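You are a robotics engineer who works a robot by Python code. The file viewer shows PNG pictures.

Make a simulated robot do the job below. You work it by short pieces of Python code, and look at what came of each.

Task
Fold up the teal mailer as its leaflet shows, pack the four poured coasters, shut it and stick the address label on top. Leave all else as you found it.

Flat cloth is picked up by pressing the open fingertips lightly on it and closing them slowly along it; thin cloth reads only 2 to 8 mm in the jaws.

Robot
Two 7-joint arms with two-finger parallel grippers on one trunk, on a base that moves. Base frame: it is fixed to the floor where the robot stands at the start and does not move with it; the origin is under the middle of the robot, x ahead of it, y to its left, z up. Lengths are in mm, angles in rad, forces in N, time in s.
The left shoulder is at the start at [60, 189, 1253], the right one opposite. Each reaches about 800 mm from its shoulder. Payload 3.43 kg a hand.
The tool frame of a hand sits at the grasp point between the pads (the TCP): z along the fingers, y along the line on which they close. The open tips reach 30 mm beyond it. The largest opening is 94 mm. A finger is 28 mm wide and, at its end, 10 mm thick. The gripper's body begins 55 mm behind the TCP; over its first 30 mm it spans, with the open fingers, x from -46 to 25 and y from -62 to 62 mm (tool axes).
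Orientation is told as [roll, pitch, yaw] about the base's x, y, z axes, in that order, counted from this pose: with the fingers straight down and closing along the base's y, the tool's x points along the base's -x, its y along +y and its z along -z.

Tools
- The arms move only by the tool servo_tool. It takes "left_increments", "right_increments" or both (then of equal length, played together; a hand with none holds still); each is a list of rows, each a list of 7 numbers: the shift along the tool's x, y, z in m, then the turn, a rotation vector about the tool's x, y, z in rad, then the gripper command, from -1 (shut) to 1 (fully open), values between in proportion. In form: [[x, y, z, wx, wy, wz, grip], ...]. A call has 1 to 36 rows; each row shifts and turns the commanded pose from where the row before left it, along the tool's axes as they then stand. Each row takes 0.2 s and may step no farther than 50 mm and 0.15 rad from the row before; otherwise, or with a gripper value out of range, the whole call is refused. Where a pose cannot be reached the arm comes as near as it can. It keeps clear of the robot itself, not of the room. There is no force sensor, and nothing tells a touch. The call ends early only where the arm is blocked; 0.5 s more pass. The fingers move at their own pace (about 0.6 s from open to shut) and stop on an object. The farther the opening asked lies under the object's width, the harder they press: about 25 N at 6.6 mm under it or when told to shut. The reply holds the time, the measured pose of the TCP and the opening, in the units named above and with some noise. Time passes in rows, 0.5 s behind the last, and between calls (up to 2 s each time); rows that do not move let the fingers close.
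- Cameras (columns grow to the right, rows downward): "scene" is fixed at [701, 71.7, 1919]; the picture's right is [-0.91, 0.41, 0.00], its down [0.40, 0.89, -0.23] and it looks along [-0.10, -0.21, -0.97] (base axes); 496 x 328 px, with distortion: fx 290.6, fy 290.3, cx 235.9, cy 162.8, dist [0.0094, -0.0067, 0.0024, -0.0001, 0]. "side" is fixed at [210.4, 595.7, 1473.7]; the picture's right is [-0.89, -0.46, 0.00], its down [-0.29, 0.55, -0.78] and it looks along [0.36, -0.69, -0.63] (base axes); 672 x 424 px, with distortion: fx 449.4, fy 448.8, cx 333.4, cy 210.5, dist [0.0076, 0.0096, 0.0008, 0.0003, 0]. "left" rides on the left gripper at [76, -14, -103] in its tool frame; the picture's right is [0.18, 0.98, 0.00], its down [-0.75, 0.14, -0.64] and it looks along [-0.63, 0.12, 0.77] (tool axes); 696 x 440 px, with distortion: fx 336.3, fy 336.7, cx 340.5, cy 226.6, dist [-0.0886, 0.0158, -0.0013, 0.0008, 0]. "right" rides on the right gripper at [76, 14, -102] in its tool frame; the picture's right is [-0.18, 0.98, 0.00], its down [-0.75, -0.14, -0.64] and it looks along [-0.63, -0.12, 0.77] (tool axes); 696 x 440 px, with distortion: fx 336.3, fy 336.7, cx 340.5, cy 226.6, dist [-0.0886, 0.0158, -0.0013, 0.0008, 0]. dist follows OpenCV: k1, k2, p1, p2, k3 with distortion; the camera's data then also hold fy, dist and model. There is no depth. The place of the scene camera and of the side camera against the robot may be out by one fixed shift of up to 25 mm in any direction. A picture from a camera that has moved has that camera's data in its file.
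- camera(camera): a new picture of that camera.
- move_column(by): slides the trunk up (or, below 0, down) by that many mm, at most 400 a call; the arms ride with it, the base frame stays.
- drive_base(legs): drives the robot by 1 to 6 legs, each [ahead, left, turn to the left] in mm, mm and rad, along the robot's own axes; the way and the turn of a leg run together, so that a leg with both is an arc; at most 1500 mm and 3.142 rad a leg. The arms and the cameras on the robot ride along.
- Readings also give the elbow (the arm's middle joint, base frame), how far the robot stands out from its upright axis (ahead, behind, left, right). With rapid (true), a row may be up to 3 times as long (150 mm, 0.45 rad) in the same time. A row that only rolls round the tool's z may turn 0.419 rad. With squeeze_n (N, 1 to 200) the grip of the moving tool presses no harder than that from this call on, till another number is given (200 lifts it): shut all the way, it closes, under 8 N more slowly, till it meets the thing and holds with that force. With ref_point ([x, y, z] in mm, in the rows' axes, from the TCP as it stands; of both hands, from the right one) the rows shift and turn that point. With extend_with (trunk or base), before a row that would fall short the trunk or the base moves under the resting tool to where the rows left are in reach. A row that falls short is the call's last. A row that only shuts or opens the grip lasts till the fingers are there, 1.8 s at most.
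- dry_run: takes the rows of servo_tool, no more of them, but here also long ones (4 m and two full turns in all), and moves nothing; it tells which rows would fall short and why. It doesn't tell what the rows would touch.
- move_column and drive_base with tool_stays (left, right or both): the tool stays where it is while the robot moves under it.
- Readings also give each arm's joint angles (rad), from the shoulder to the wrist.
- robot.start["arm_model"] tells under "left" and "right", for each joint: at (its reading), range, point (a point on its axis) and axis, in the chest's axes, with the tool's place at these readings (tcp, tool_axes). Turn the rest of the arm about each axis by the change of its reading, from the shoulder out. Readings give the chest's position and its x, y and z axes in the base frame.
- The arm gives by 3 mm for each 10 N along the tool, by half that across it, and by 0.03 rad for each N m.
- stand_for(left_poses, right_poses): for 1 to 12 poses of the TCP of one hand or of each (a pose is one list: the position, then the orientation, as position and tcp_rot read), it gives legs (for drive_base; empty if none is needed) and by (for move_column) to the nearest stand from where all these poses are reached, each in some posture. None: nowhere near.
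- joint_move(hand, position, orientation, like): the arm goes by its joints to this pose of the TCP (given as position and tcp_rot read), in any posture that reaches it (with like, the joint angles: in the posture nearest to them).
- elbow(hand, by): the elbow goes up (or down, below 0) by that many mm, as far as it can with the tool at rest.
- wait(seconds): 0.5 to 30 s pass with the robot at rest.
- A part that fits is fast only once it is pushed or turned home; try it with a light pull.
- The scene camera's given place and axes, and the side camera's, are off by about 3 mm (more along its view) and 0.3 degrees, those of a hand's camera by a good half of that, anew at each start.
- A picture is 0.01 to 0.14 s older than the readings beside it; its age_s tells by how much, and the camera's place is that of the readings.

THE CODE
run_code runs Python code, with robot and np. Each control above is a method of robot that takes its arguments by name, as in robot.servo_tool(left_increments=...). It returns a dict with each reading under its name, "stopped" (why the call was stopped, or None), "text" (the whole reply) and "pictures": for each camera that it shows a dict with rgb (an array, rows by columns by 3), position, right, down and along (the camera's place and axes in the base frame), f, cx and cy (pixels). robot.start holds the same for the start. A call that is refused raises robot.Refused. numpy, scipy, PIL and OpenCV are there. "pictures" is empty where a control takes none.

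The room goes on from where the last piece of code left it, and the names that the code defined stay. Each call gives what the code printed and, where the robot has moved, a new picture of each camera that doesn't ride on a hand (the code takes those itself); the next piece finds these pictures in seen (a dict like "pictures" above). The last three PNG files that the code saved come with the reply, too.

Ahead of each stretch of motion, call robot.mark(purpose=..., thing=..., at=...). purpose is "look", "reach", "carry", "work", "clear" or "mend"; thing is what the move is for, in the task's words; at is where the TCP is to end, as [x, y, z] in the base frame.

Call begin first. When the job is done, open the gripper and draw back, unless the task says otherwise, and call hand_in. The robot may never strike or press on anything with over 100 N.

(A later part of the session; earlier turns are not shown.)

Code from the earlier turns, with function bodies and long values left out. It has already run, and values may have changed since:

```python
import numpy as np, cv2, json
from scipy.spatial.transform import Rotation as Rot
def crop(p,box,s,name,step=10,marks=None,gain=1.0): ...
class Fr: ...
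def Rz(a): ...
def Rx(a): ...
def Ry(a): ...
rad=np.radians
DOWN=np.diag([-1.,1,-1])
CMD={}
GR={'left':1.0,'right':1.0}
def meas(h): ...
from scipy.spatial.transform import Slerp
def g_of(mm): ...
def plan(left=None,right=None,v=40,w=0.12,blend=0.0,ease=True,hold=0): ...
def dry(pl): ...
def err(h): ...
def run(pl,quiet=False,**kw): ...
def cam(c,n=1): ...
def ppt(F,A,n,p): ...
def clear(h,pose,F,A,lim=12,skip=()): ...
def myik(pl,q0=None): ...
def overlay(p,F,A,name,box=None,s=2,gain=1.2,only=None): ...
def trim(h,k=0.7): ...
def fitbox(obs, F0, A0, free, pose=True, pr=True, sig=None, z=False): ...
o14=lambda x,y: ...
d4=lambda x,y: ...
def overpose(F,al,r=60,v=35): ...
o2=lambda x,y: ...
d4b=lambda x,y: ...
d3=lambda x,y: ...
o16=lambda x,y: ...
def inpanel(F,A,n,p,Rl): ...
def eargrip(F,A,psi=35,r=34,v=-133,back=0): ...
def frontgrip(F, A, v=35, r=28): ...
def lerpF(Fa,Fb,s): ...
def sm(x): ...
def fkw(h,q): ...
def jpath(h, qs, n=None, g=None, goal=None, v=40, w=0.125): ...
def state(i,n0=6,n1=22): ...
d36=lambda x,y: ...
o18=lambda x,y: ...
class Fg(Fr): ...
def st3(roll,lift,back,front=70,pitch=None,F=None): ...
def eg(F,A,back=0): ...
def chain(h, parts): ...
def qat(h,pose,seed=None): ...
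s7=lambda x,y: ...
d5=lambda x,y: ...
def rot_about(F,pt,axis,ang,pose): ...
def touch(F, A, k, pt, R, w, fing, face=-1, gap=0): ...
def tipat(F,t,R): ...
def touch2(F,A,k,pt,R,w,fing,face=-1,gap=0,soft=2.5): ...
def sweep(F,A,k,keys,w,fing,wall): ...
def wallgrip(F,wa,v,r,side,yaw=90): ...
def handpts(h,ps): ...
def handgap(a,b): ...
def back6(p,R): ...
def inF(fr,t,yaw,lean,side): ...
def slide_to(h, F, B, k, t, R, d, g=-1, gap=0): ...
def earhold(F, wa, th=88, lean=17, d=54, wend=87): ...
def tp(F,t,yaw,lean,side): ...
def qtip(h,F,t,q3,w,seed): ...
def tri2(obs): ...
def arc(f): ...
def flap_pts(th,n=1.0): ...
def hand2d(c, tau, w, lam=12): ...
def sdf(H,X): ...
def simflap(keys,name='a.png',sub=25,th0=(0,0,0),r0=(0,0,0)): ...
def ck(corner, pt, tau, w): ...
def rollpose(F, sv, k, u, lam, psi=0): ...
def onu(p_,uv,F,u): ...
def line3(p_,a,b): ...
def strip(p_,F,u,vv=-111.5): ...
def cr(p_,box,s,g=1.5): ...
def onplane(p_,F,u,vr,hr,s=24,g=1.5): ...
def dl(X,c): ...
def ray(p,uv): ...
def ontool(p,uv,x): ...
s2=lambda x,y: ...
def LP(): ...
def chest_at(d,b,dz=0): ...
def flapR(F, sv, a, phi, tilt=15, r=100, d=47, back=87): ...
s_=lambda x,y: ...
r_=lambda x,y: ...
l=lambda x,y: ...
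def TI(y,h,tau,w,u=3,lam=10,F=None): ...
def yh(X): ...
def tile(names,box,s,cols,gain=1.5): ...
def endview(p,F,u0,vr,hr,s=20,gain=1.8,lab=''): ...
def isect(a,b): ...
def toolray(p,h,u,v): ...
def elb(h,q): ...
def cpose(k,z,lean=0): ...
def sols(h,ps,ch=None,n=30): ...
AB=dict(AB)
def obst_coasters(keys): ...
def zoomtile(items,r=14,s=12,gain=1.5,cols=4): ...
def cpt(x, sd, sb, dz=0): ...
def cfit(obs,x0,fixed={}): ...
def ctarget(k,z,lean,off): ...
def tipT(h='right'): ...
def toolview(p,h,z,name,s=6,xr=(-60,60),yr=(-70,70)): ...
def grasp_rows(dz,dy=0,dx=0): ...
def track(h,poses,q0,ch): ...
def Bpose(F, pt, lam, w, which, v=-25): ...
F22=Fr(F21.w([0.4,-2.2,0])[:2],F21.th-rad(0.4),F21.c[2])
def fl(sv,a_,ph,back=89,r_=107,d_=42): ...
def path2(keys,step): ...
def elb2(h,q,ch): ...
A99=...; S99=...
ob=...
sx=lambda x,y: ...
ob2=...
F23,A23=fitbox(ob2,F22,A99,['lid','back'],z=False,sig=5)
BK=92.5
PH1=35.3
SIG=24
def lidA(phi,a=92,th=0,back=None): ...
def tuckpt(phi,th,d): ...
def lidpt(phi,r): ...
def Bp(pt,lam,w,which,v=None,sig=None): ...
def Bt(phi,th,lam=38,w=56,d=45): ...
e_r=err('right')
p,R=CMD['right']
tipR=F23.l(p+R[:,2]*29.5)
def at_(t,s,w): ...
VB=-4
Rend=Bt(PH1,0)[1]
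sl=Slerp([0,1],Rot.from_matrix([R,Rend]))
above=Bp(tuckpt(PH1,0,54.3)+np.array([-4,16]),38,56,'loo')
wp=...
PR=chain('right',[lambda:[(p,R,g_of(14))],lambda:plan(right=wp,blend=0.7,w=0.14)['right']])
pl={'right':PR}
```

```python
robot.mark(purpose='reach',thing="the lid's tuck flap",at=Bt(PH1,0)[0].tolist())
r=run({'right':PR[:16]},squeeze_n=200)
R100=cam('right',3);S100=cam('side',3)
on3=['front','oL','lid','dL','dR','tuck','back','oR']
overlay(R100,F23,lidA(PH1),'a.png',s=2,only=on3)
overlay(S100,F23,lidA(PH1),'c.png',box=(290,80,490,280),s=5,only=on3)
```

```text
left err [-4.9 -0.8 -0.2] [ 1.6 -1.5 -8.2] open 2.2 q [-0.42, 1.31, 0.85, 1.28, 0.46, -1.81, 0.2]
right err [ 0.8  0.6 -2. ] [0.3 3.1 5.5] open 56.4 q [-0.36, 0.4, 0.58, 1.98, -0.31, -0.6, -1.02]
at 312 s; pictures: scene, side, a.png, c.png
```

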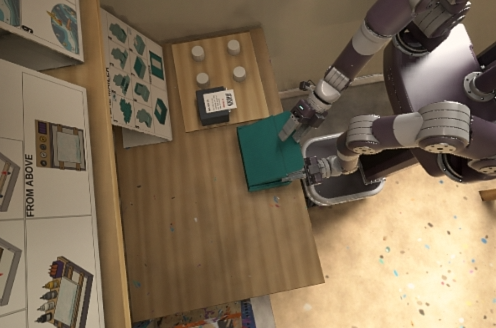

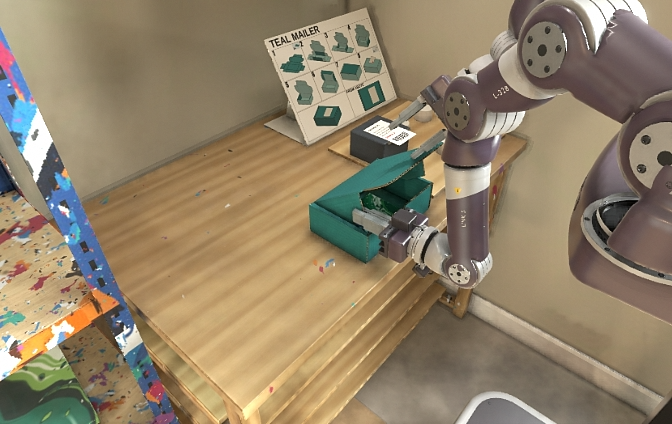

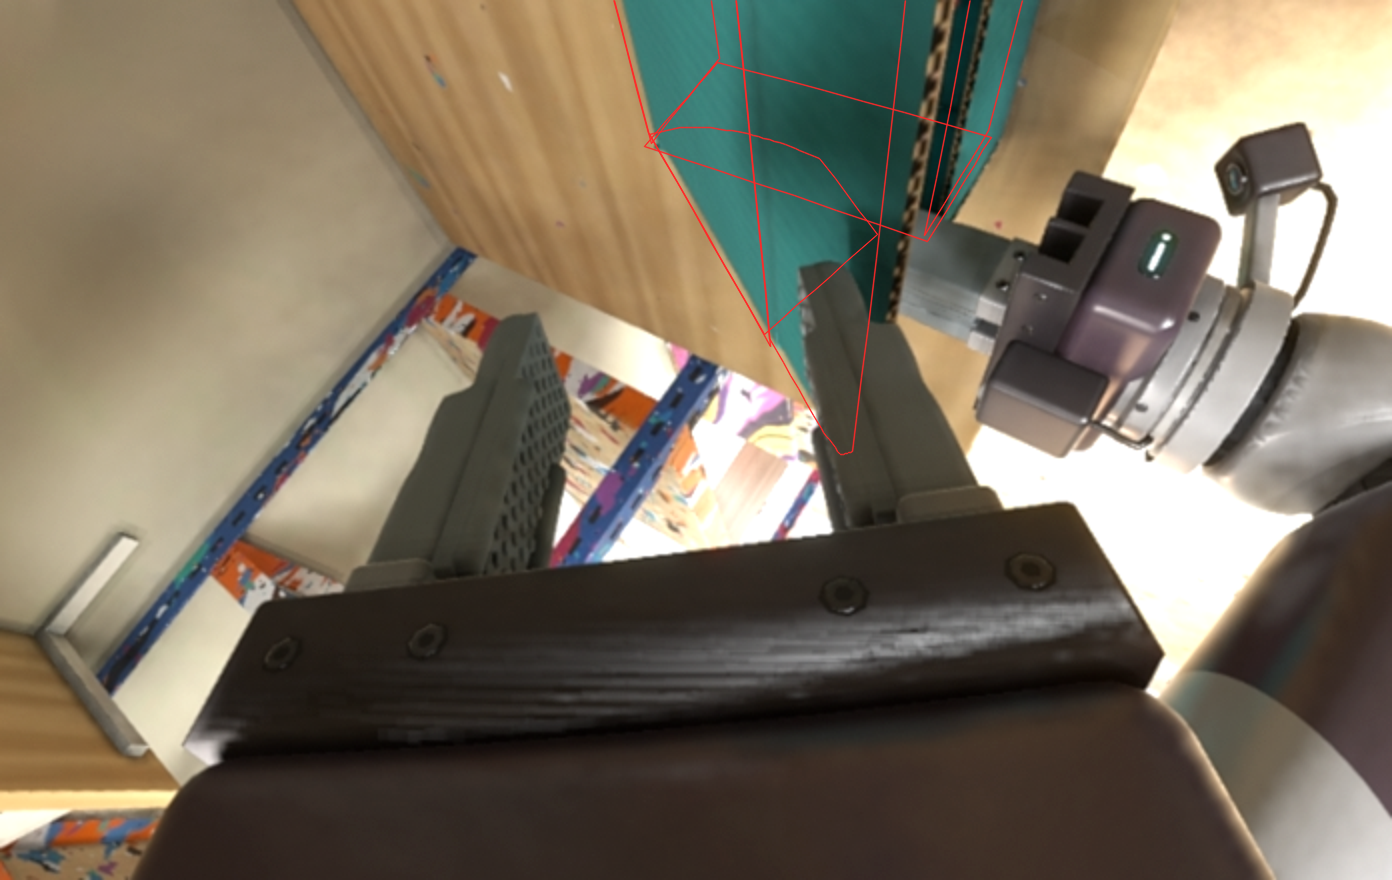

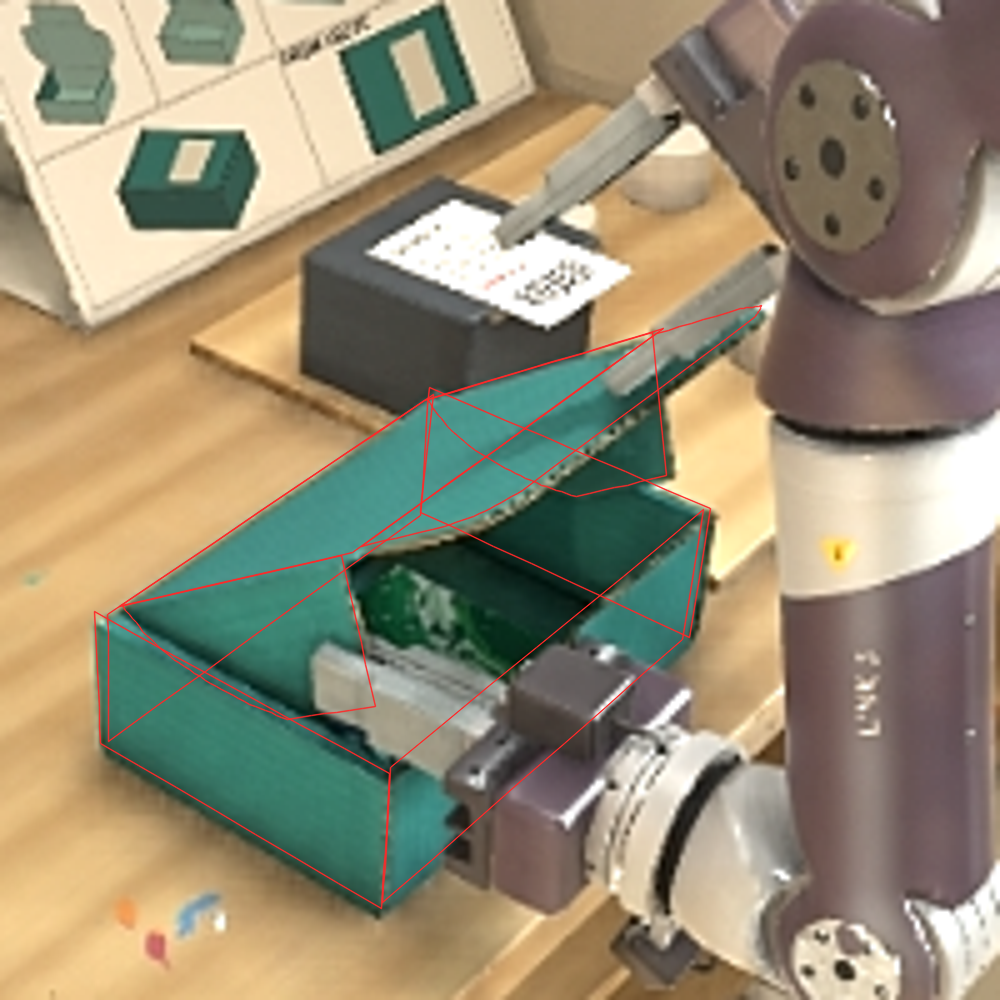

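```python
crop(R100,(290,0,540,230),5,'a.png',gain=1.7)
L100=cam('left',3);overlay(L100,F23,lidA(PH1),'b.png',s=2,only=on3)
```

```text
at 312 s; pictures: a.png, b.png
```

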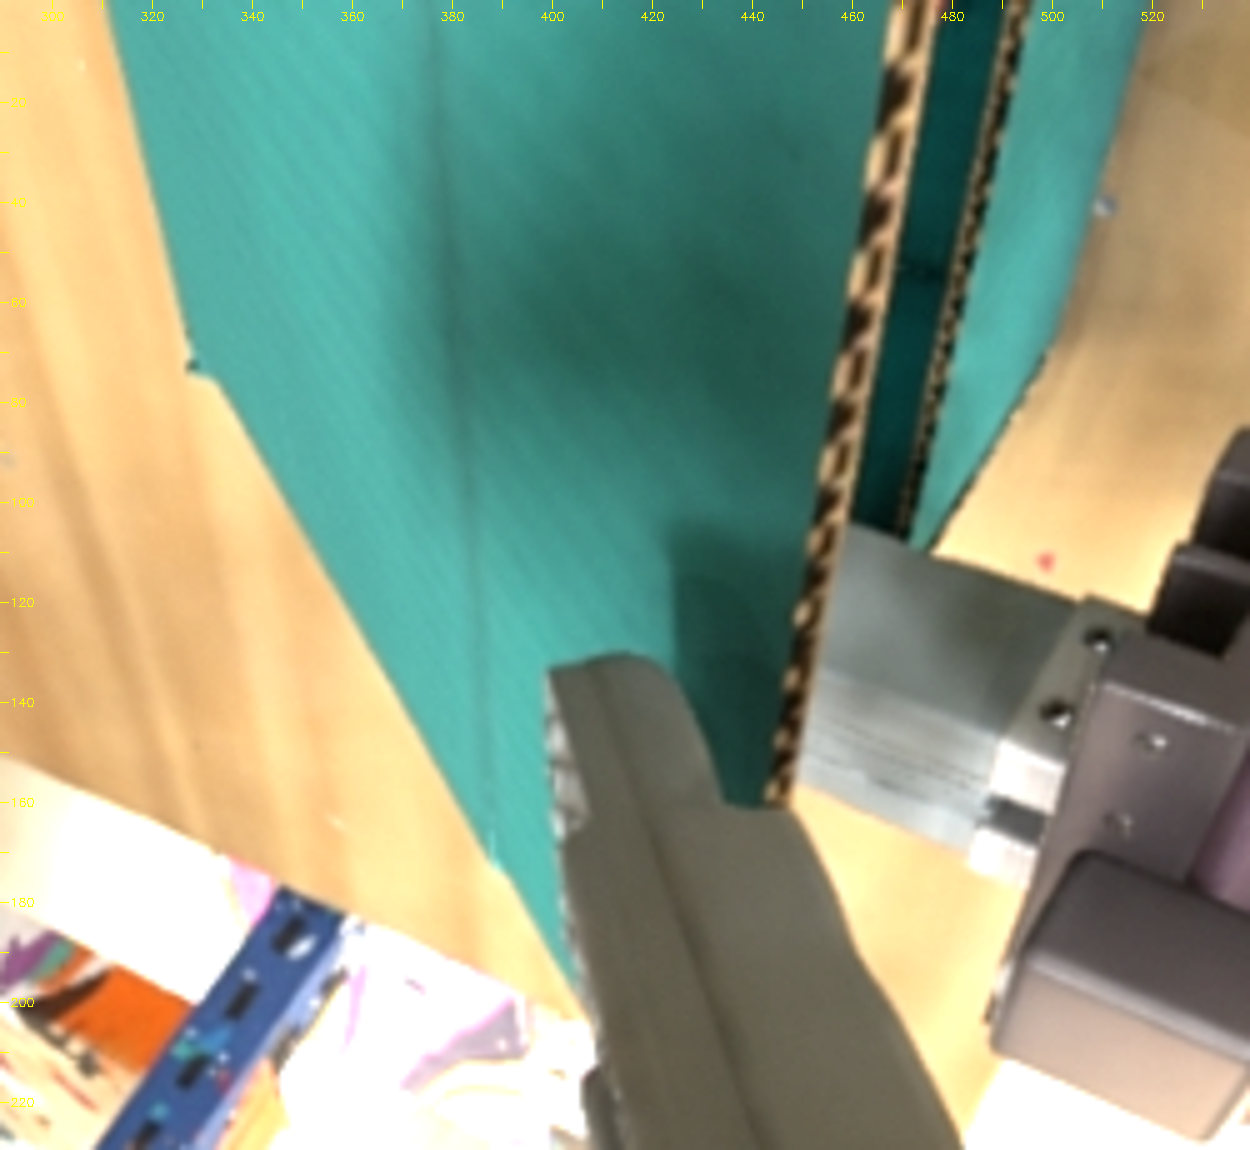

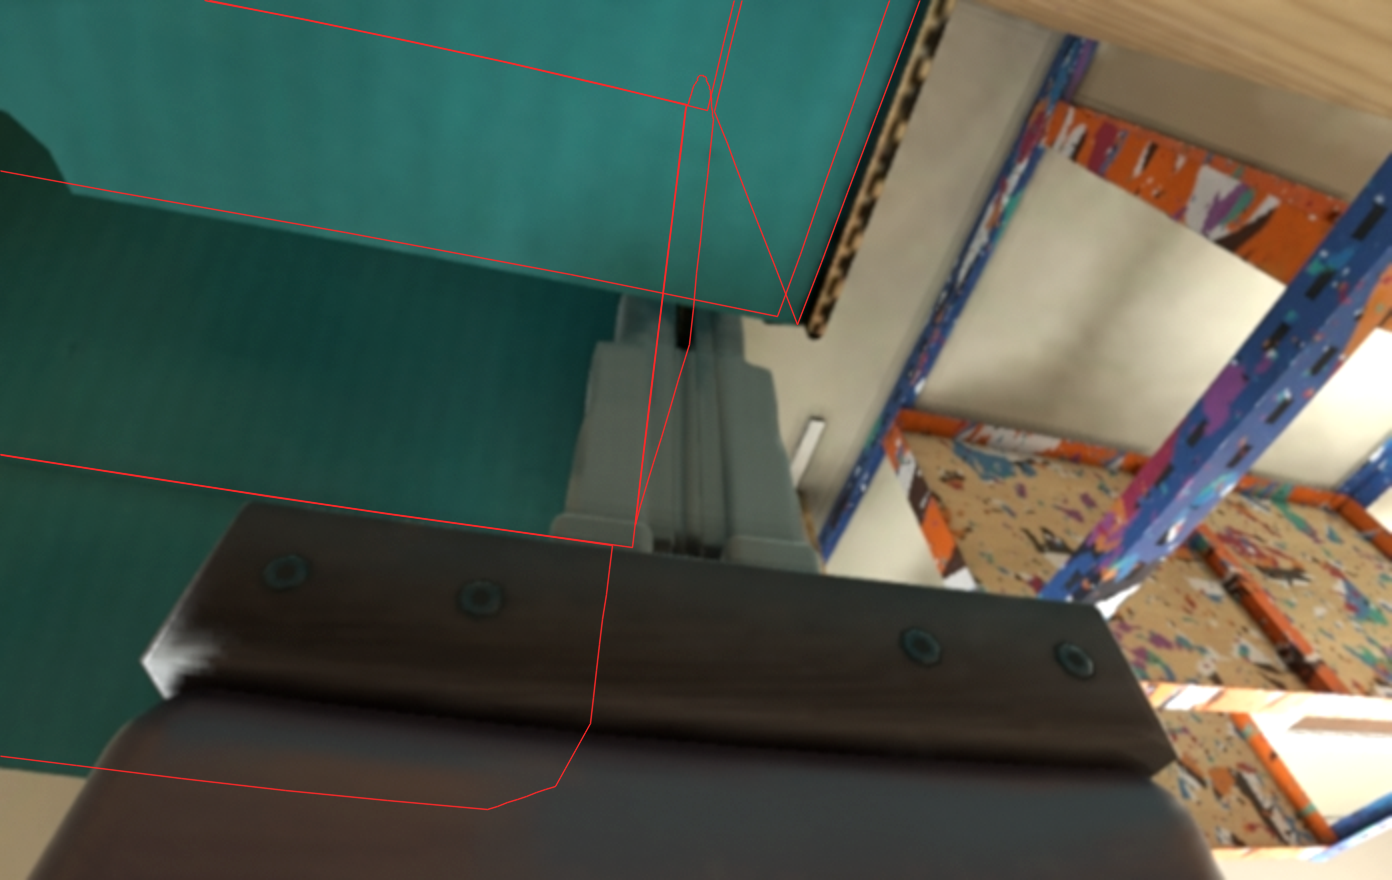

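```python
s5=lambda x,y:(290+x/5-.5,80+y/5-.5)
TE=([363.5,-80,-1],[363.5,80,-1]);CRs=([297.3,-100,-1.9],[297.3,100,-1.9]);FT=([-149.7,-110,-1],[-149.7,110,-1])
obR=[(R100,'tuck',TE,(472.5,2)),(R100,'tuck',TE,(446,155)),(R100,'lid',CRs,(376.5,5)),(R100,'lid',[297.3,106.8,-1.9],(388,172)),(R100,'front',FT,(492.5,2)),(R100,'front',FT,(470.5,104)),(R100,'oL',[-78,117,-1],(499.5,69)),(R100,'back',[149,114,-1.9],(327,73)),(R100,'back',([149,-110,-2],[149,110,-2]),(310.5,2))]
obL=[(L100,'oL',[-78,190.3,-1],(407,168)),(L100,'oL',([-78,117,-1],[-78,190.3,-1]),(471,2)),(L100,'front',([-149.7,-110,-1.9],[-149.7,110,-1.9]),(100,107)),(L100,'tuck',([363.5,-80],[363.5,80]),(25,386))]
obS=[(S100,'oL',[-78,117,-1.9],s5(381,917)),(S100,'oL',[78,117,-1.9],s5(103,750)),(S100,'oR',[-78,-190.3,-1],s5(716,516)),(S100,'oR',[-78,-117,-1.9],s5(698,640)),(S100,'dL',[291,106.8],s5(348,562)),(S100,'tuck',TE,s5(583,460))]
F24,A24=fitbox(obR+obL+obS,F23,lidA(PH1),['lid','back','tuck','front'],z=False,sig=6);print(180-A24['back']-A24['lid'])
Fq_,Aq_=fitbox(obR,F23,lidA(PH1),['lid','back','tuck','front'],z=False,sig=4);print(180-Aq_['back']-Aq_['lid'])
for F_,A_ in((F23,lidA(PH1)),(F24,A24),(Fq_,Aq_)): print('crease',F23.l(ppt(F_,A_,'lid',[297.3,0,-1.9])).round(1),'tip',F23.l(ppt(F_,A_,'tuck',[363.5,0,-1.9])).round(1),'front top',F23.l(ppt(F_,A_,'front',[-149.7,0])).round(1),'hinge',F23.l(ppt(F_,A_,'back',[149,0])).round(1))
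```

```text
shift [-3.4  0.8  0. ] turn -0.09 {'lid': 55.3, 'back': 91.0, 'tuck': -0.5, 'front': 89.9} res [-0.6  0.5 -0.5  1.2  0.6 -0.8 -0.5 -1.6  1.6 -2.3 -1.3 -3.7 -0.8  0.2  0.4 -4.2 -1.6  0.6 -0.2 -0.2 -0.1  0.3 -0.9 -0.1 -0.1 -0.2  1.1  0.7] T [ 124.1 -479.     1.9] -0.1
33.61563766040519
shift [-4.5 -1.5  0. ] turn -0.2 {'lid': 52.2, 'back': 93.0, 'tuck': -0.3, 'front': 90.4} res [-0.2  0.4 -0.2  1.1  2.2  0.  -0.1 -0.2  0.1 -0.2 -2.4 -0.7] T [ 123.  -481.3    1.9] -0.2
34.85308159484605
crease [-46.8  -0.  159.9] tip [-100.8    0.   198.1] front top [-76.3  -0.   73.4] hinge [73.1  0.  72.6]
crease [-50.9   0.8 156.4] tip [-105.6    0.9  193.5] front top [-79.8   0.9  73.4] hinge [71.6  0.6 72.7]
crease [-52.6  -1.3 158.9] tip [-106.7   -1.1  197.1] front top [-80.4  -1.2  73.4] hinge [68.  -1.8 72.6]
at 312 s; pictures: none, as the robot has not moved
```

```python
F23=Fr(F23.w([-4,0,0])[:2],F23.th-rad(.1),F23.c[2]);BK=92;PH1=34.3
print(lidpt(PH1,148.3))
wp=[(*Bt(PH1,t),13) for t in (0,20,40,55,68)]
pl=plan(right=wp,blend=0.4)
for ps in pl['right']: print(np.round(F23.l(ps[0]+ps[1][:,2]*29.5)).tolist(),handgap((*meas('left'),GR['left']),ps))
rr=dry(pl)
if 'every row is in reach' in rr['text']:
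    robot.mark(purpose='work',thing="fold the lid's tuck flap in",at=pl['right'][-1][0].tolist())
    r=run(pl)
    R101=cam('right',3);S101=cam('side',3)
    overlay(R101,F23,lidA(PH1,92,68),'a.png',s=2,only=on3)
    overlay(S101,F23,lidA(PH1,92,68),'c.png',box=(290,80,490,280),s=5,only=on3)
```

```text
[-47.7 157.8]
[-65.0, 6.0, 221.0] 57.6
[-69.0, 7.0, 209.0] 46.2
[-74.0, 7.0, 197.0] 36.0
[-76.0, 7.0, 185.0] 28.0
[-75.0, 7.0, 172.0] 25.0
[-71.0, 7.0, 160.0] 26.1
[-68.0, 7.0, 154.0] 27.3
7 rows; dry: every row is in reach
left err [-4.5 -0.3 -3.4] [ 2.  -1.1 -5.3] open 2.2 q [-0.42, 1.31, 0.85, 1.28, 0.46, -1.81, 0.2]
right err [-0.1  2.2  1.3] [ 4.8 -2.2  1.3] open 55.4 q [-0.38, 0.6, 0.68, 1.85, -0.25, -0.76, -1.1]
at 314 s; pictures: scene, side, a.png, c.png
```

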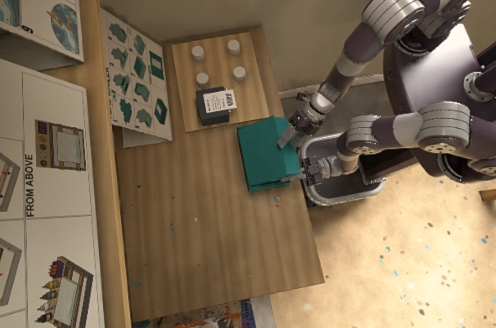

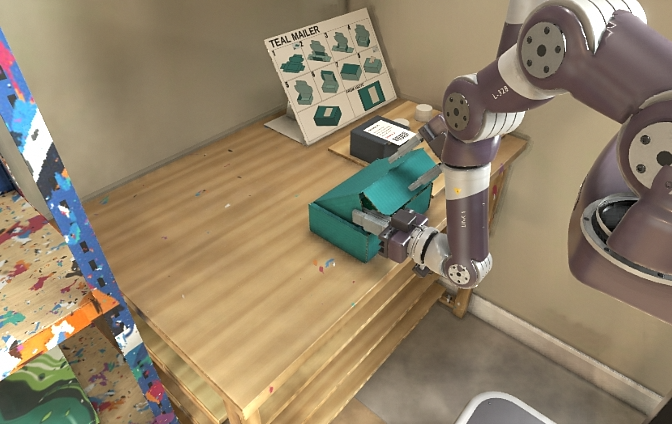

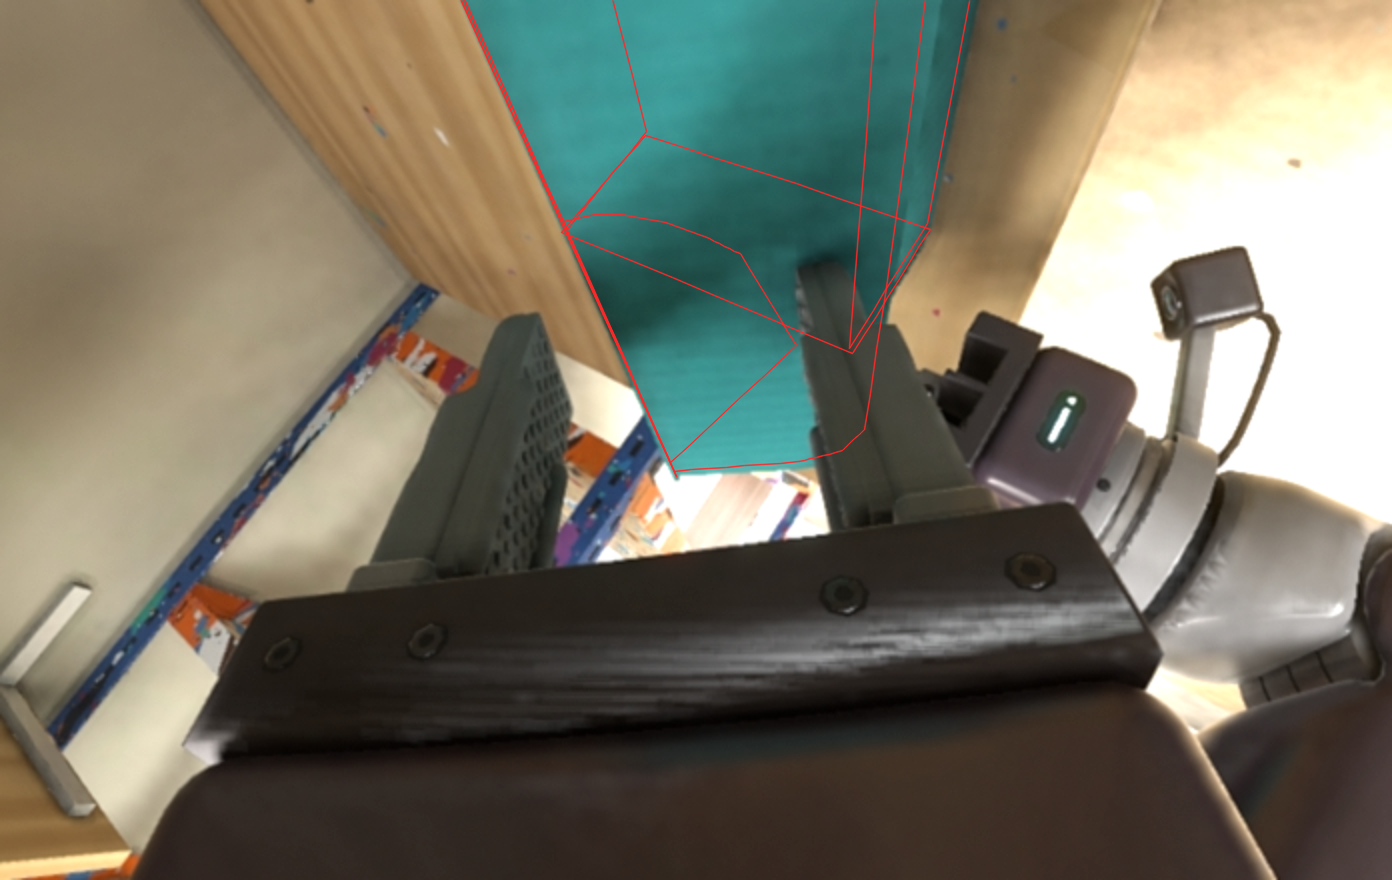

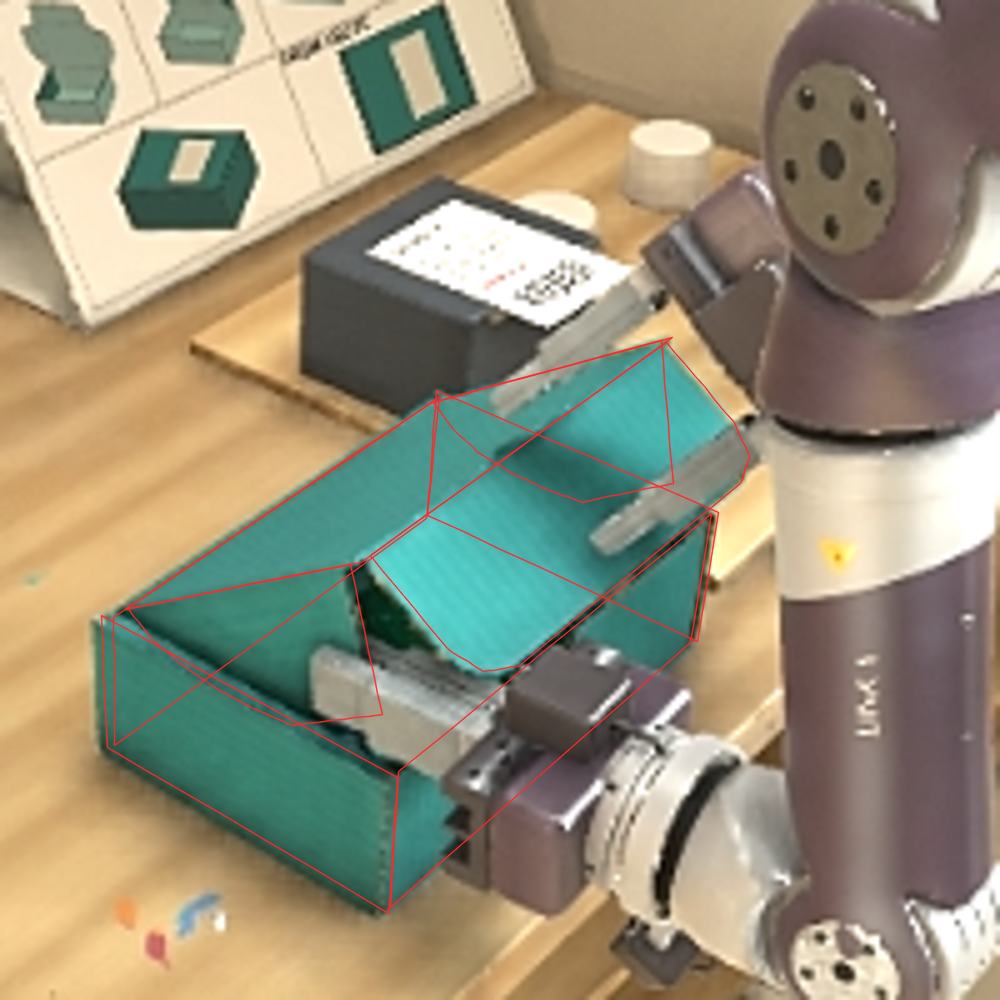

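```python
L101=cam('left',3);Acur=lidA(PH1-0.5,90,68)
overlay(L101,F23,Acur,'b.png',s=2,only=on3+['sL'])
svL=CMD['left']
CMD['left']=(svL[0]+np.array([-4.0,-0.6,-0.3]),svL[1])
p,R=CMD['left'];tipL=F23.l(p+R[:,2]*29.5);print(tipL)
RA=F23.R@Rz(rad(-12))@Ry(-rad(68))@DOWN
def Ap(u_,v_,h_,w=0): return F23.w([u_,v_,h_])-RA[:,2]*29.5-RA[:,0]*13,RA,(g_of(w) if w else -1)
slA=Slerp([0,1],Rot.from_matrix([R,RA]))
def atA(t,s,w): Rs=slA(s).as_matrix();return tipat(F23,t,Rs),Rs,(g_of(w) if w else -1)
wp=[(*atA(tipL+[-27,2,-3],0.05,10),18),(*atA([-66,122,99],0.45,5),18),(*Ap(-36,122.5,83),22),(*Ap(-28,122.5,76),10),(*Ap(-28,122.5,71.5),5)]
PA=chain('left',[lambda:[(p-np.array([0,0,2.5]),R,g_of(10)),(p-np.array([0,0,2.5]),R,g_of(10))],lambda:plan(left=wp,blend=0.5)['left']])
for i,ps in enumerate(PA): print(i,np.round(F23.l(ps[0]+ps[1][:,2]*29.5)).tolist(),round((ps[2]+1)*47),clear('left',ps,F23,Acur,7),handgap(ps,(*meas('right'),GR['right'])))
pl={'left':PA};myik(pl);rr=dry(pl)
```

```text
[-34.8 106.  100.5]
0 [-35.0, 106.0, 98.0] 10 {'f+/dL': 0.7, 'f-/tuck': 3.2, 'f-/dL': 5.0} 24.5
1 [-35.0, 106.0, 98.0] 10 {'f+/dL': 0.7, 'f-/tuck': 3.2, 'f-/dL': 5.0} 24.5
2 [-44.0, 107.0, 98.0] 10 {'f+/dL': 1.8, 'f-/tuck': 3.9, 'f-/dL': 4.4} 30.6
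3 [-59.0, 109.0, 98.0] 10 {'f+/dL': 5.0, 'f-/tuck': 4.5, 'f-/dL': 3.1} 41.8
4 [-64.0, 117.0, 98.0] 7 {'f-/tuck': 6.8, 'f-/dL': 5.5} 54.4
5 [-57.0, 122.0, 98.0] 4 {'f-/dL': 1.4} 59.1
6 [-40.0, 122.0, 96.0] 1 {'f-/dL': 1.7} 55.7
7 [-28.0, 121.0, 92.0] 0 {'f+/oL': 6.4, 'f+/sL': 6.4, 'f-/dL': 2.0, 'f-/oL': 4.7, 'f-/sL': 3.8, 'f-/iL': 5.6} 54.7
8 [-23.0, 121.0, 86.0] 0 {'f+/oL': 3.8, 'f+/sL': 4.8, 'f-/eFL': 4.9, 'f-/dL': 2.0, 'f-/oL': -0.7, 'f-/sL': -0.2, 'f-/iL': 2.3, 'body/tuck': 6.0} 53.6
9 [-23.0, 121.0, 84.0] 0 {'f+/oL': 3.7, 'f+/sL': 4.4, 'f-/eFL': 2.7, 'f-/dL': 2.0, 'f-/oL': -0.7, 'f-/sL': -0.8, 'f-/iL': 2.3, 'body/tuck': 4.7} 53.4
left min [-0.44, 1.06, 0.81, 1.27, -0.13, -1.84, -0.03] max [-0.08, 1.32, 0.92, 1.56, 0.48, -1.48, 0.23] end [-0.08, 1.1, 0.81, 1.53, -0.13, -1.48, -0.03] maxstep 0.2 bad []
10 rows; dry: every row is in reach
at 314 s; pictures: scene, side, b.png
```

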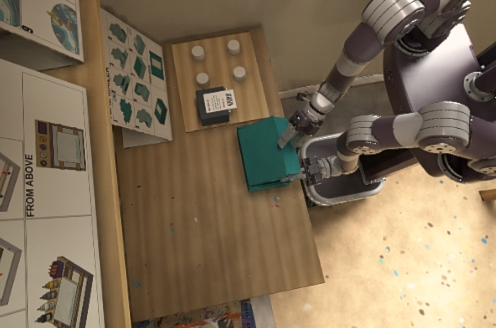

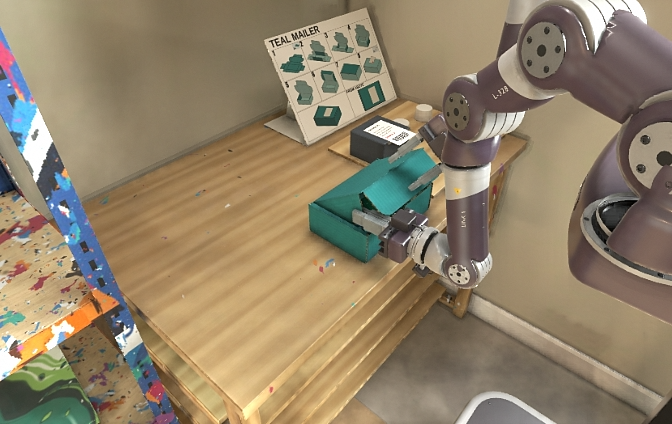

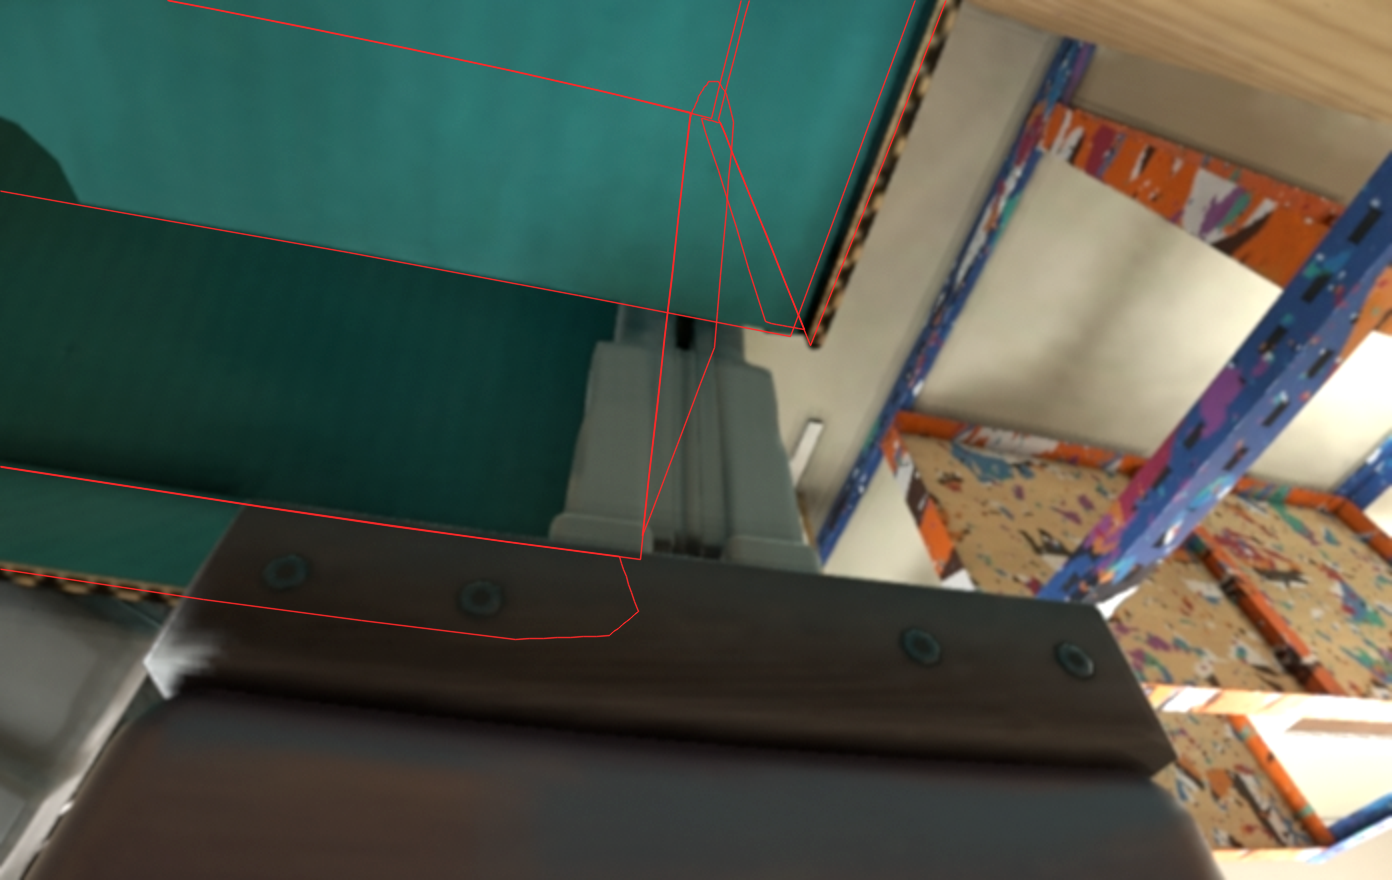

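```python
RA=F23.R@Rz(rad(-18))@Ry(-rad(68))@DOWN
slA=Slerp([0,1],Rot.from_matrix([R,RA]))
wp=[(*atA(tipL+[-30,2,-3],0.05,10),18),(*atA([-69,128,99],0.5,4),18),(*Ap(-44,127,84),22),(*Ap(-36,122.5,77),10),(*Ap(-36,122.5,71.5),5)]
PA=chain('left',[lambda:[(p,R,g_of(10))],lambda:plan(left=wp,blend=0.5)['left']])
Achk=lidA(PH1-0.5,88,68)
for i,ps in enumerate(PA): print(i,np.round(F23.l(ps[0]+ps[1][:,2]*29.5)).tolist(),round((ps[2]+1)*47),clear('left',ps,F23,Achk,7),handgap(ps,(*meas('right'),GR['right'])))
pl={'left':PA};rr=dry(pl)
ok=all(v_>2 for ps in PA[4:7] for k_,v_ in clear('left',ps,F23,Achk,7).items() if k_.endswith(('dL','tuck')))
if ok and 'every row is in reach' in rr['text']:
    robot.mark(purpose='reach',thing="the mailer's left wall (steady the box)",at=PA[-1][0].tolist())
    r=run(pl,squeeze_n=200);print(F23.l(meas('left')[0]+meas('left')[1]@np.array([13,0,29.5])))
    R102=cam('right',3);S102=cam('side',3);L102=cam('left',3)
    overlay(R102,F23,lidA(PH1,92,68),'a.png',s=2,only=on3);overlay(L102,F23,Achk,'b.png',s=2,only=on3+['sL'])
    overlay(S102,F23,lidA(PH1,92,68),'c.png',box=(290,80,490,280),s=5,only=on3)
```

```text
0 [-35.0, 106.0, 100.0] 10 {'f+/dL': -0.8, 'f-/tuck': 0.8, 'f-/dL': 5.9} 24.5
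1 [-44.0, 107.0, 100.0] 10 {'f+/dL': -0.6, 'f-/tuck': 2.2, 'f-/dL': 5.5} 30.6
2 [-60.0, 108.0, 98.0] 10 {'f+/dL': 2.3, 'f-/tuck': 4.6, 'f-/dL': 5.9} 41.8
3 [-66.0, 116.0, 98.0] 7 {'f-/tuck': 6.7} 55.7
4 [-67.0, 126.0, 99.0] 4 {} 67.0
5 [-56.0, 127.0, 98.0] 2 {'f-/dL': 5.2} 71.7
6 [-43.0, 126.0, 96.0] 0 {'f-/dL': 4.6} 70.6
7 [-34.0, 123.0, 91.0] 0 {'f-/dL': 1.7, 'f-/oL': 4.5, 'f-/sL': 3.4, 'f-/iL': 6.3} 66.0
8 [-31.0, 121.0, 86.0] 0 {'f+/oL': 3.8, 'f+/sL': 4.8, 'f-/eFL': 4.4, 'f-/dL': 0.0, 'f-/oL': -0.9, 'f-/sL': -0.2, 'f-/iL': 2.6} 62.8
9 [-31.0, 121.0, 84.0] 0 {'f+/oL': 3.6, 'f+/sL': 4.2, 'f-/eFL': 2.1, 'f-/dL': -0.0, 'f-/oL': -0.9, 'f-/sL': -0.8, 'f-/iL': 2.5} 62.4
10 rows; dry: every row is in reach
left err [-0.7  0.9  1.3] [ 1.1 -3.2 -3.9] open 0.0 q [0.01, 1.09, 0.82, 1.52, -0.31, -1.47, -0.09]
right err [-0.2  2.2  1.6] [1.5 6.2 2.2] open 56.2 q [-0.38, 0.6, 0.68, 1.85, -0.25, -0.74, -1.09]
[-36.9 123.1  72.8]
at 317 s; pictures: scene, side, a.png, b.png, c.png
```

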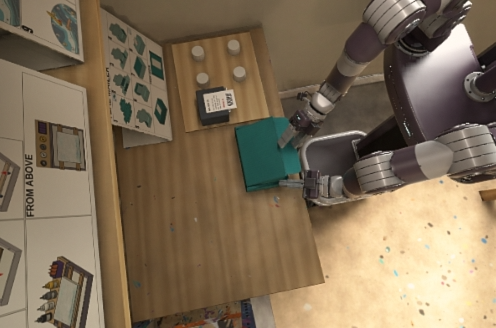

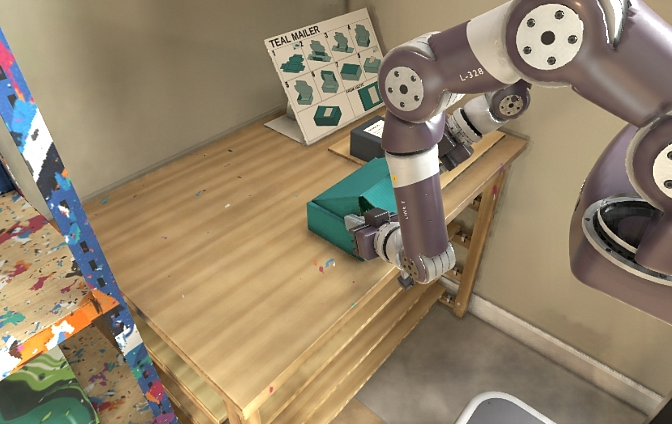

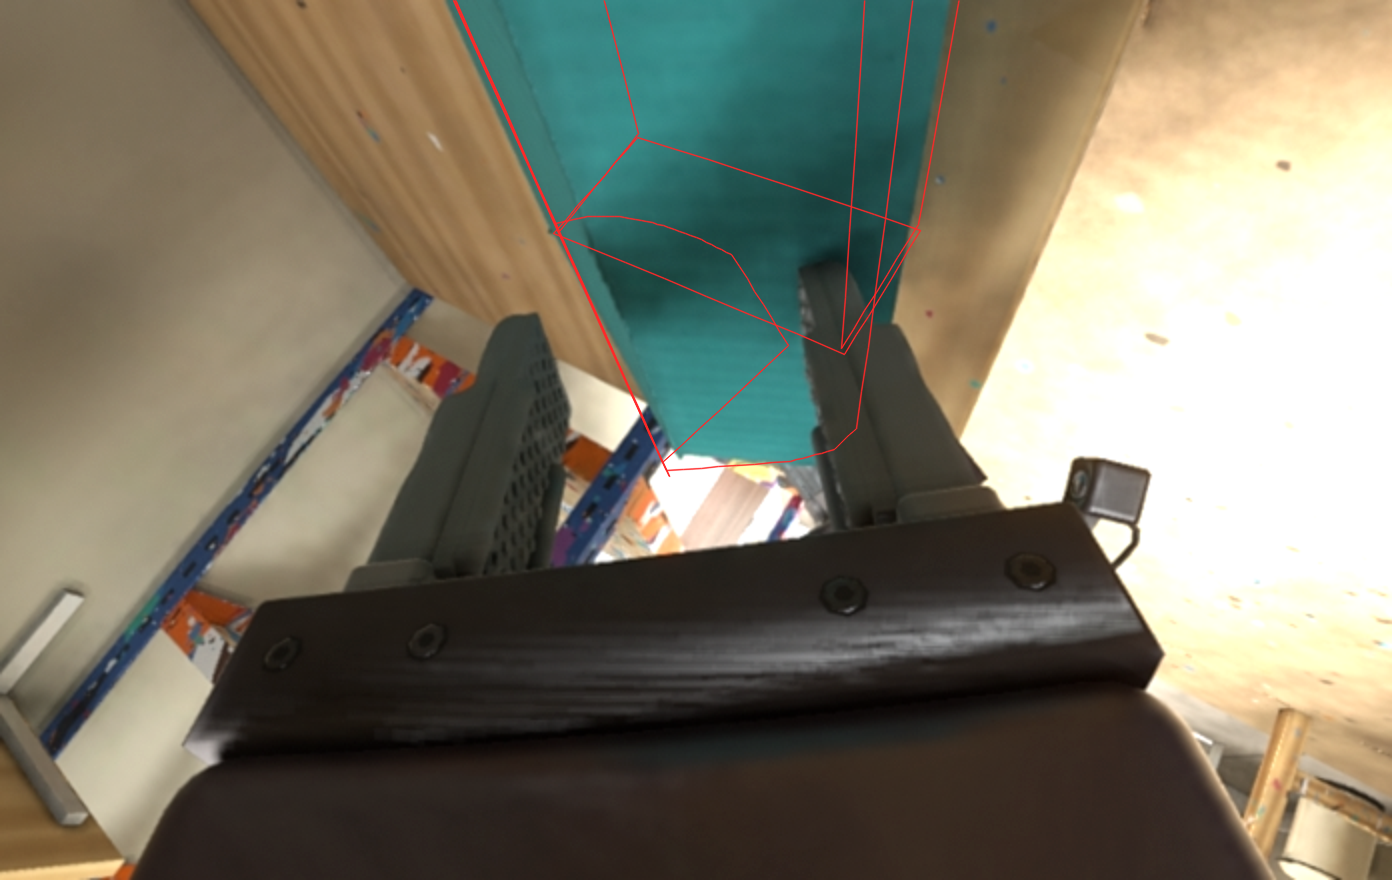

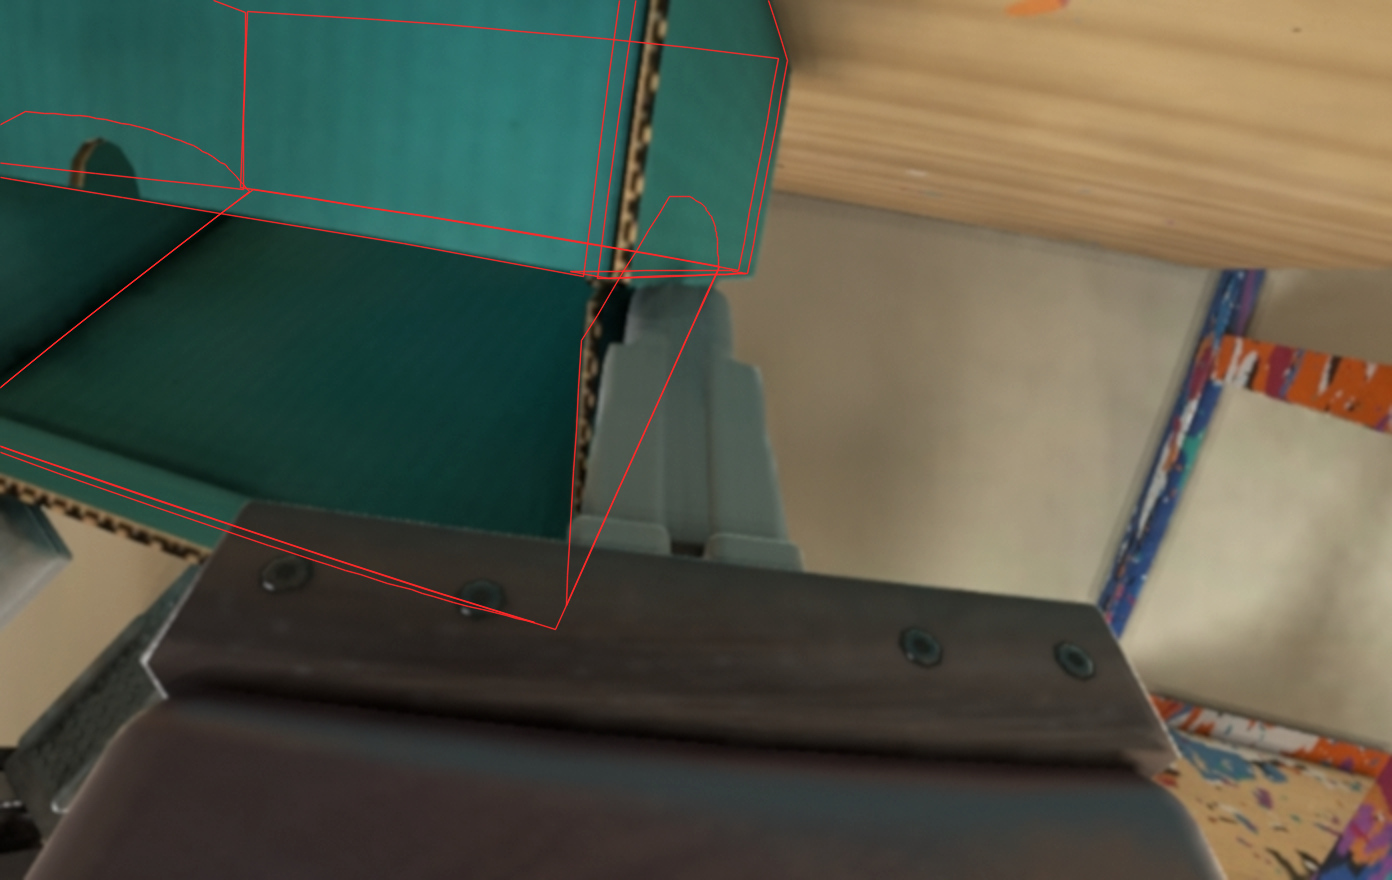

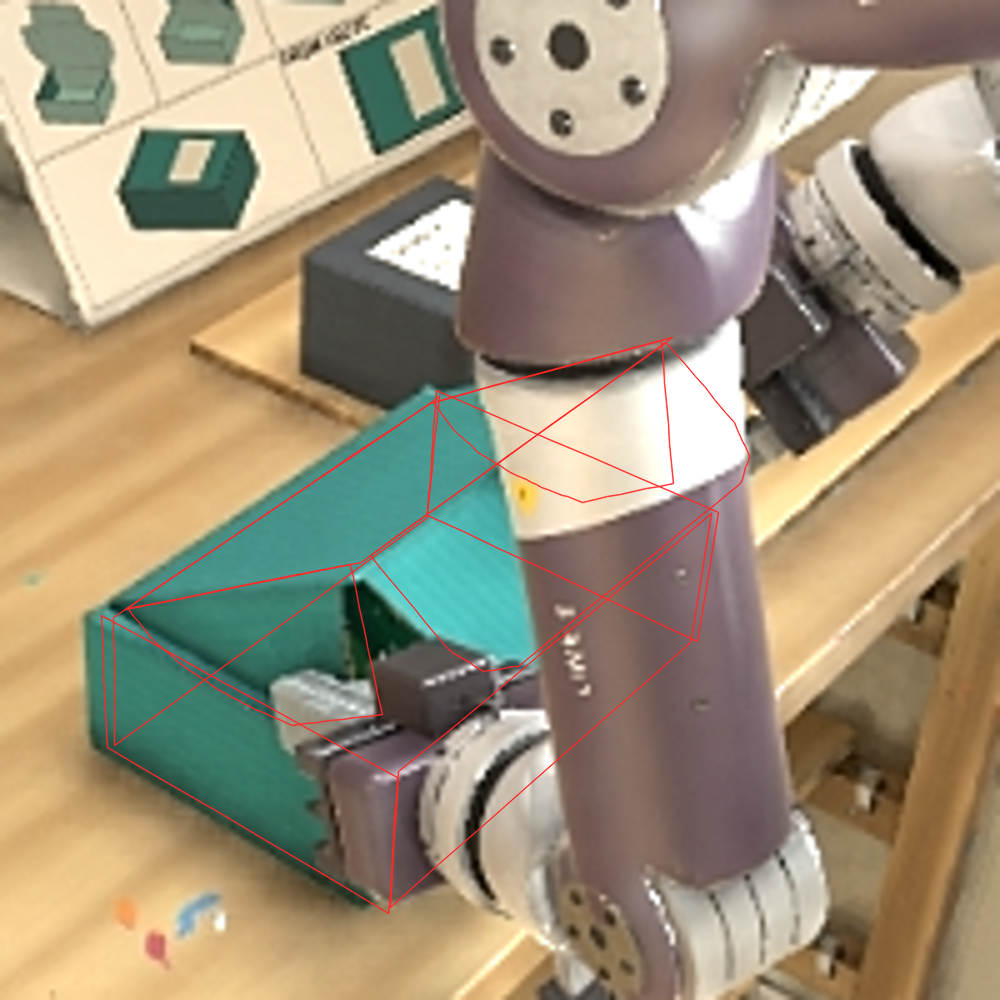

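```python
crop(R102,(215,0,490,260),5,'a.png',gain=1.7)
crop(L102,(0,0,410,310),3.3,'b.png',gain=1.7)
```

```text
at 317 s; pictures: a.png, b.png
```

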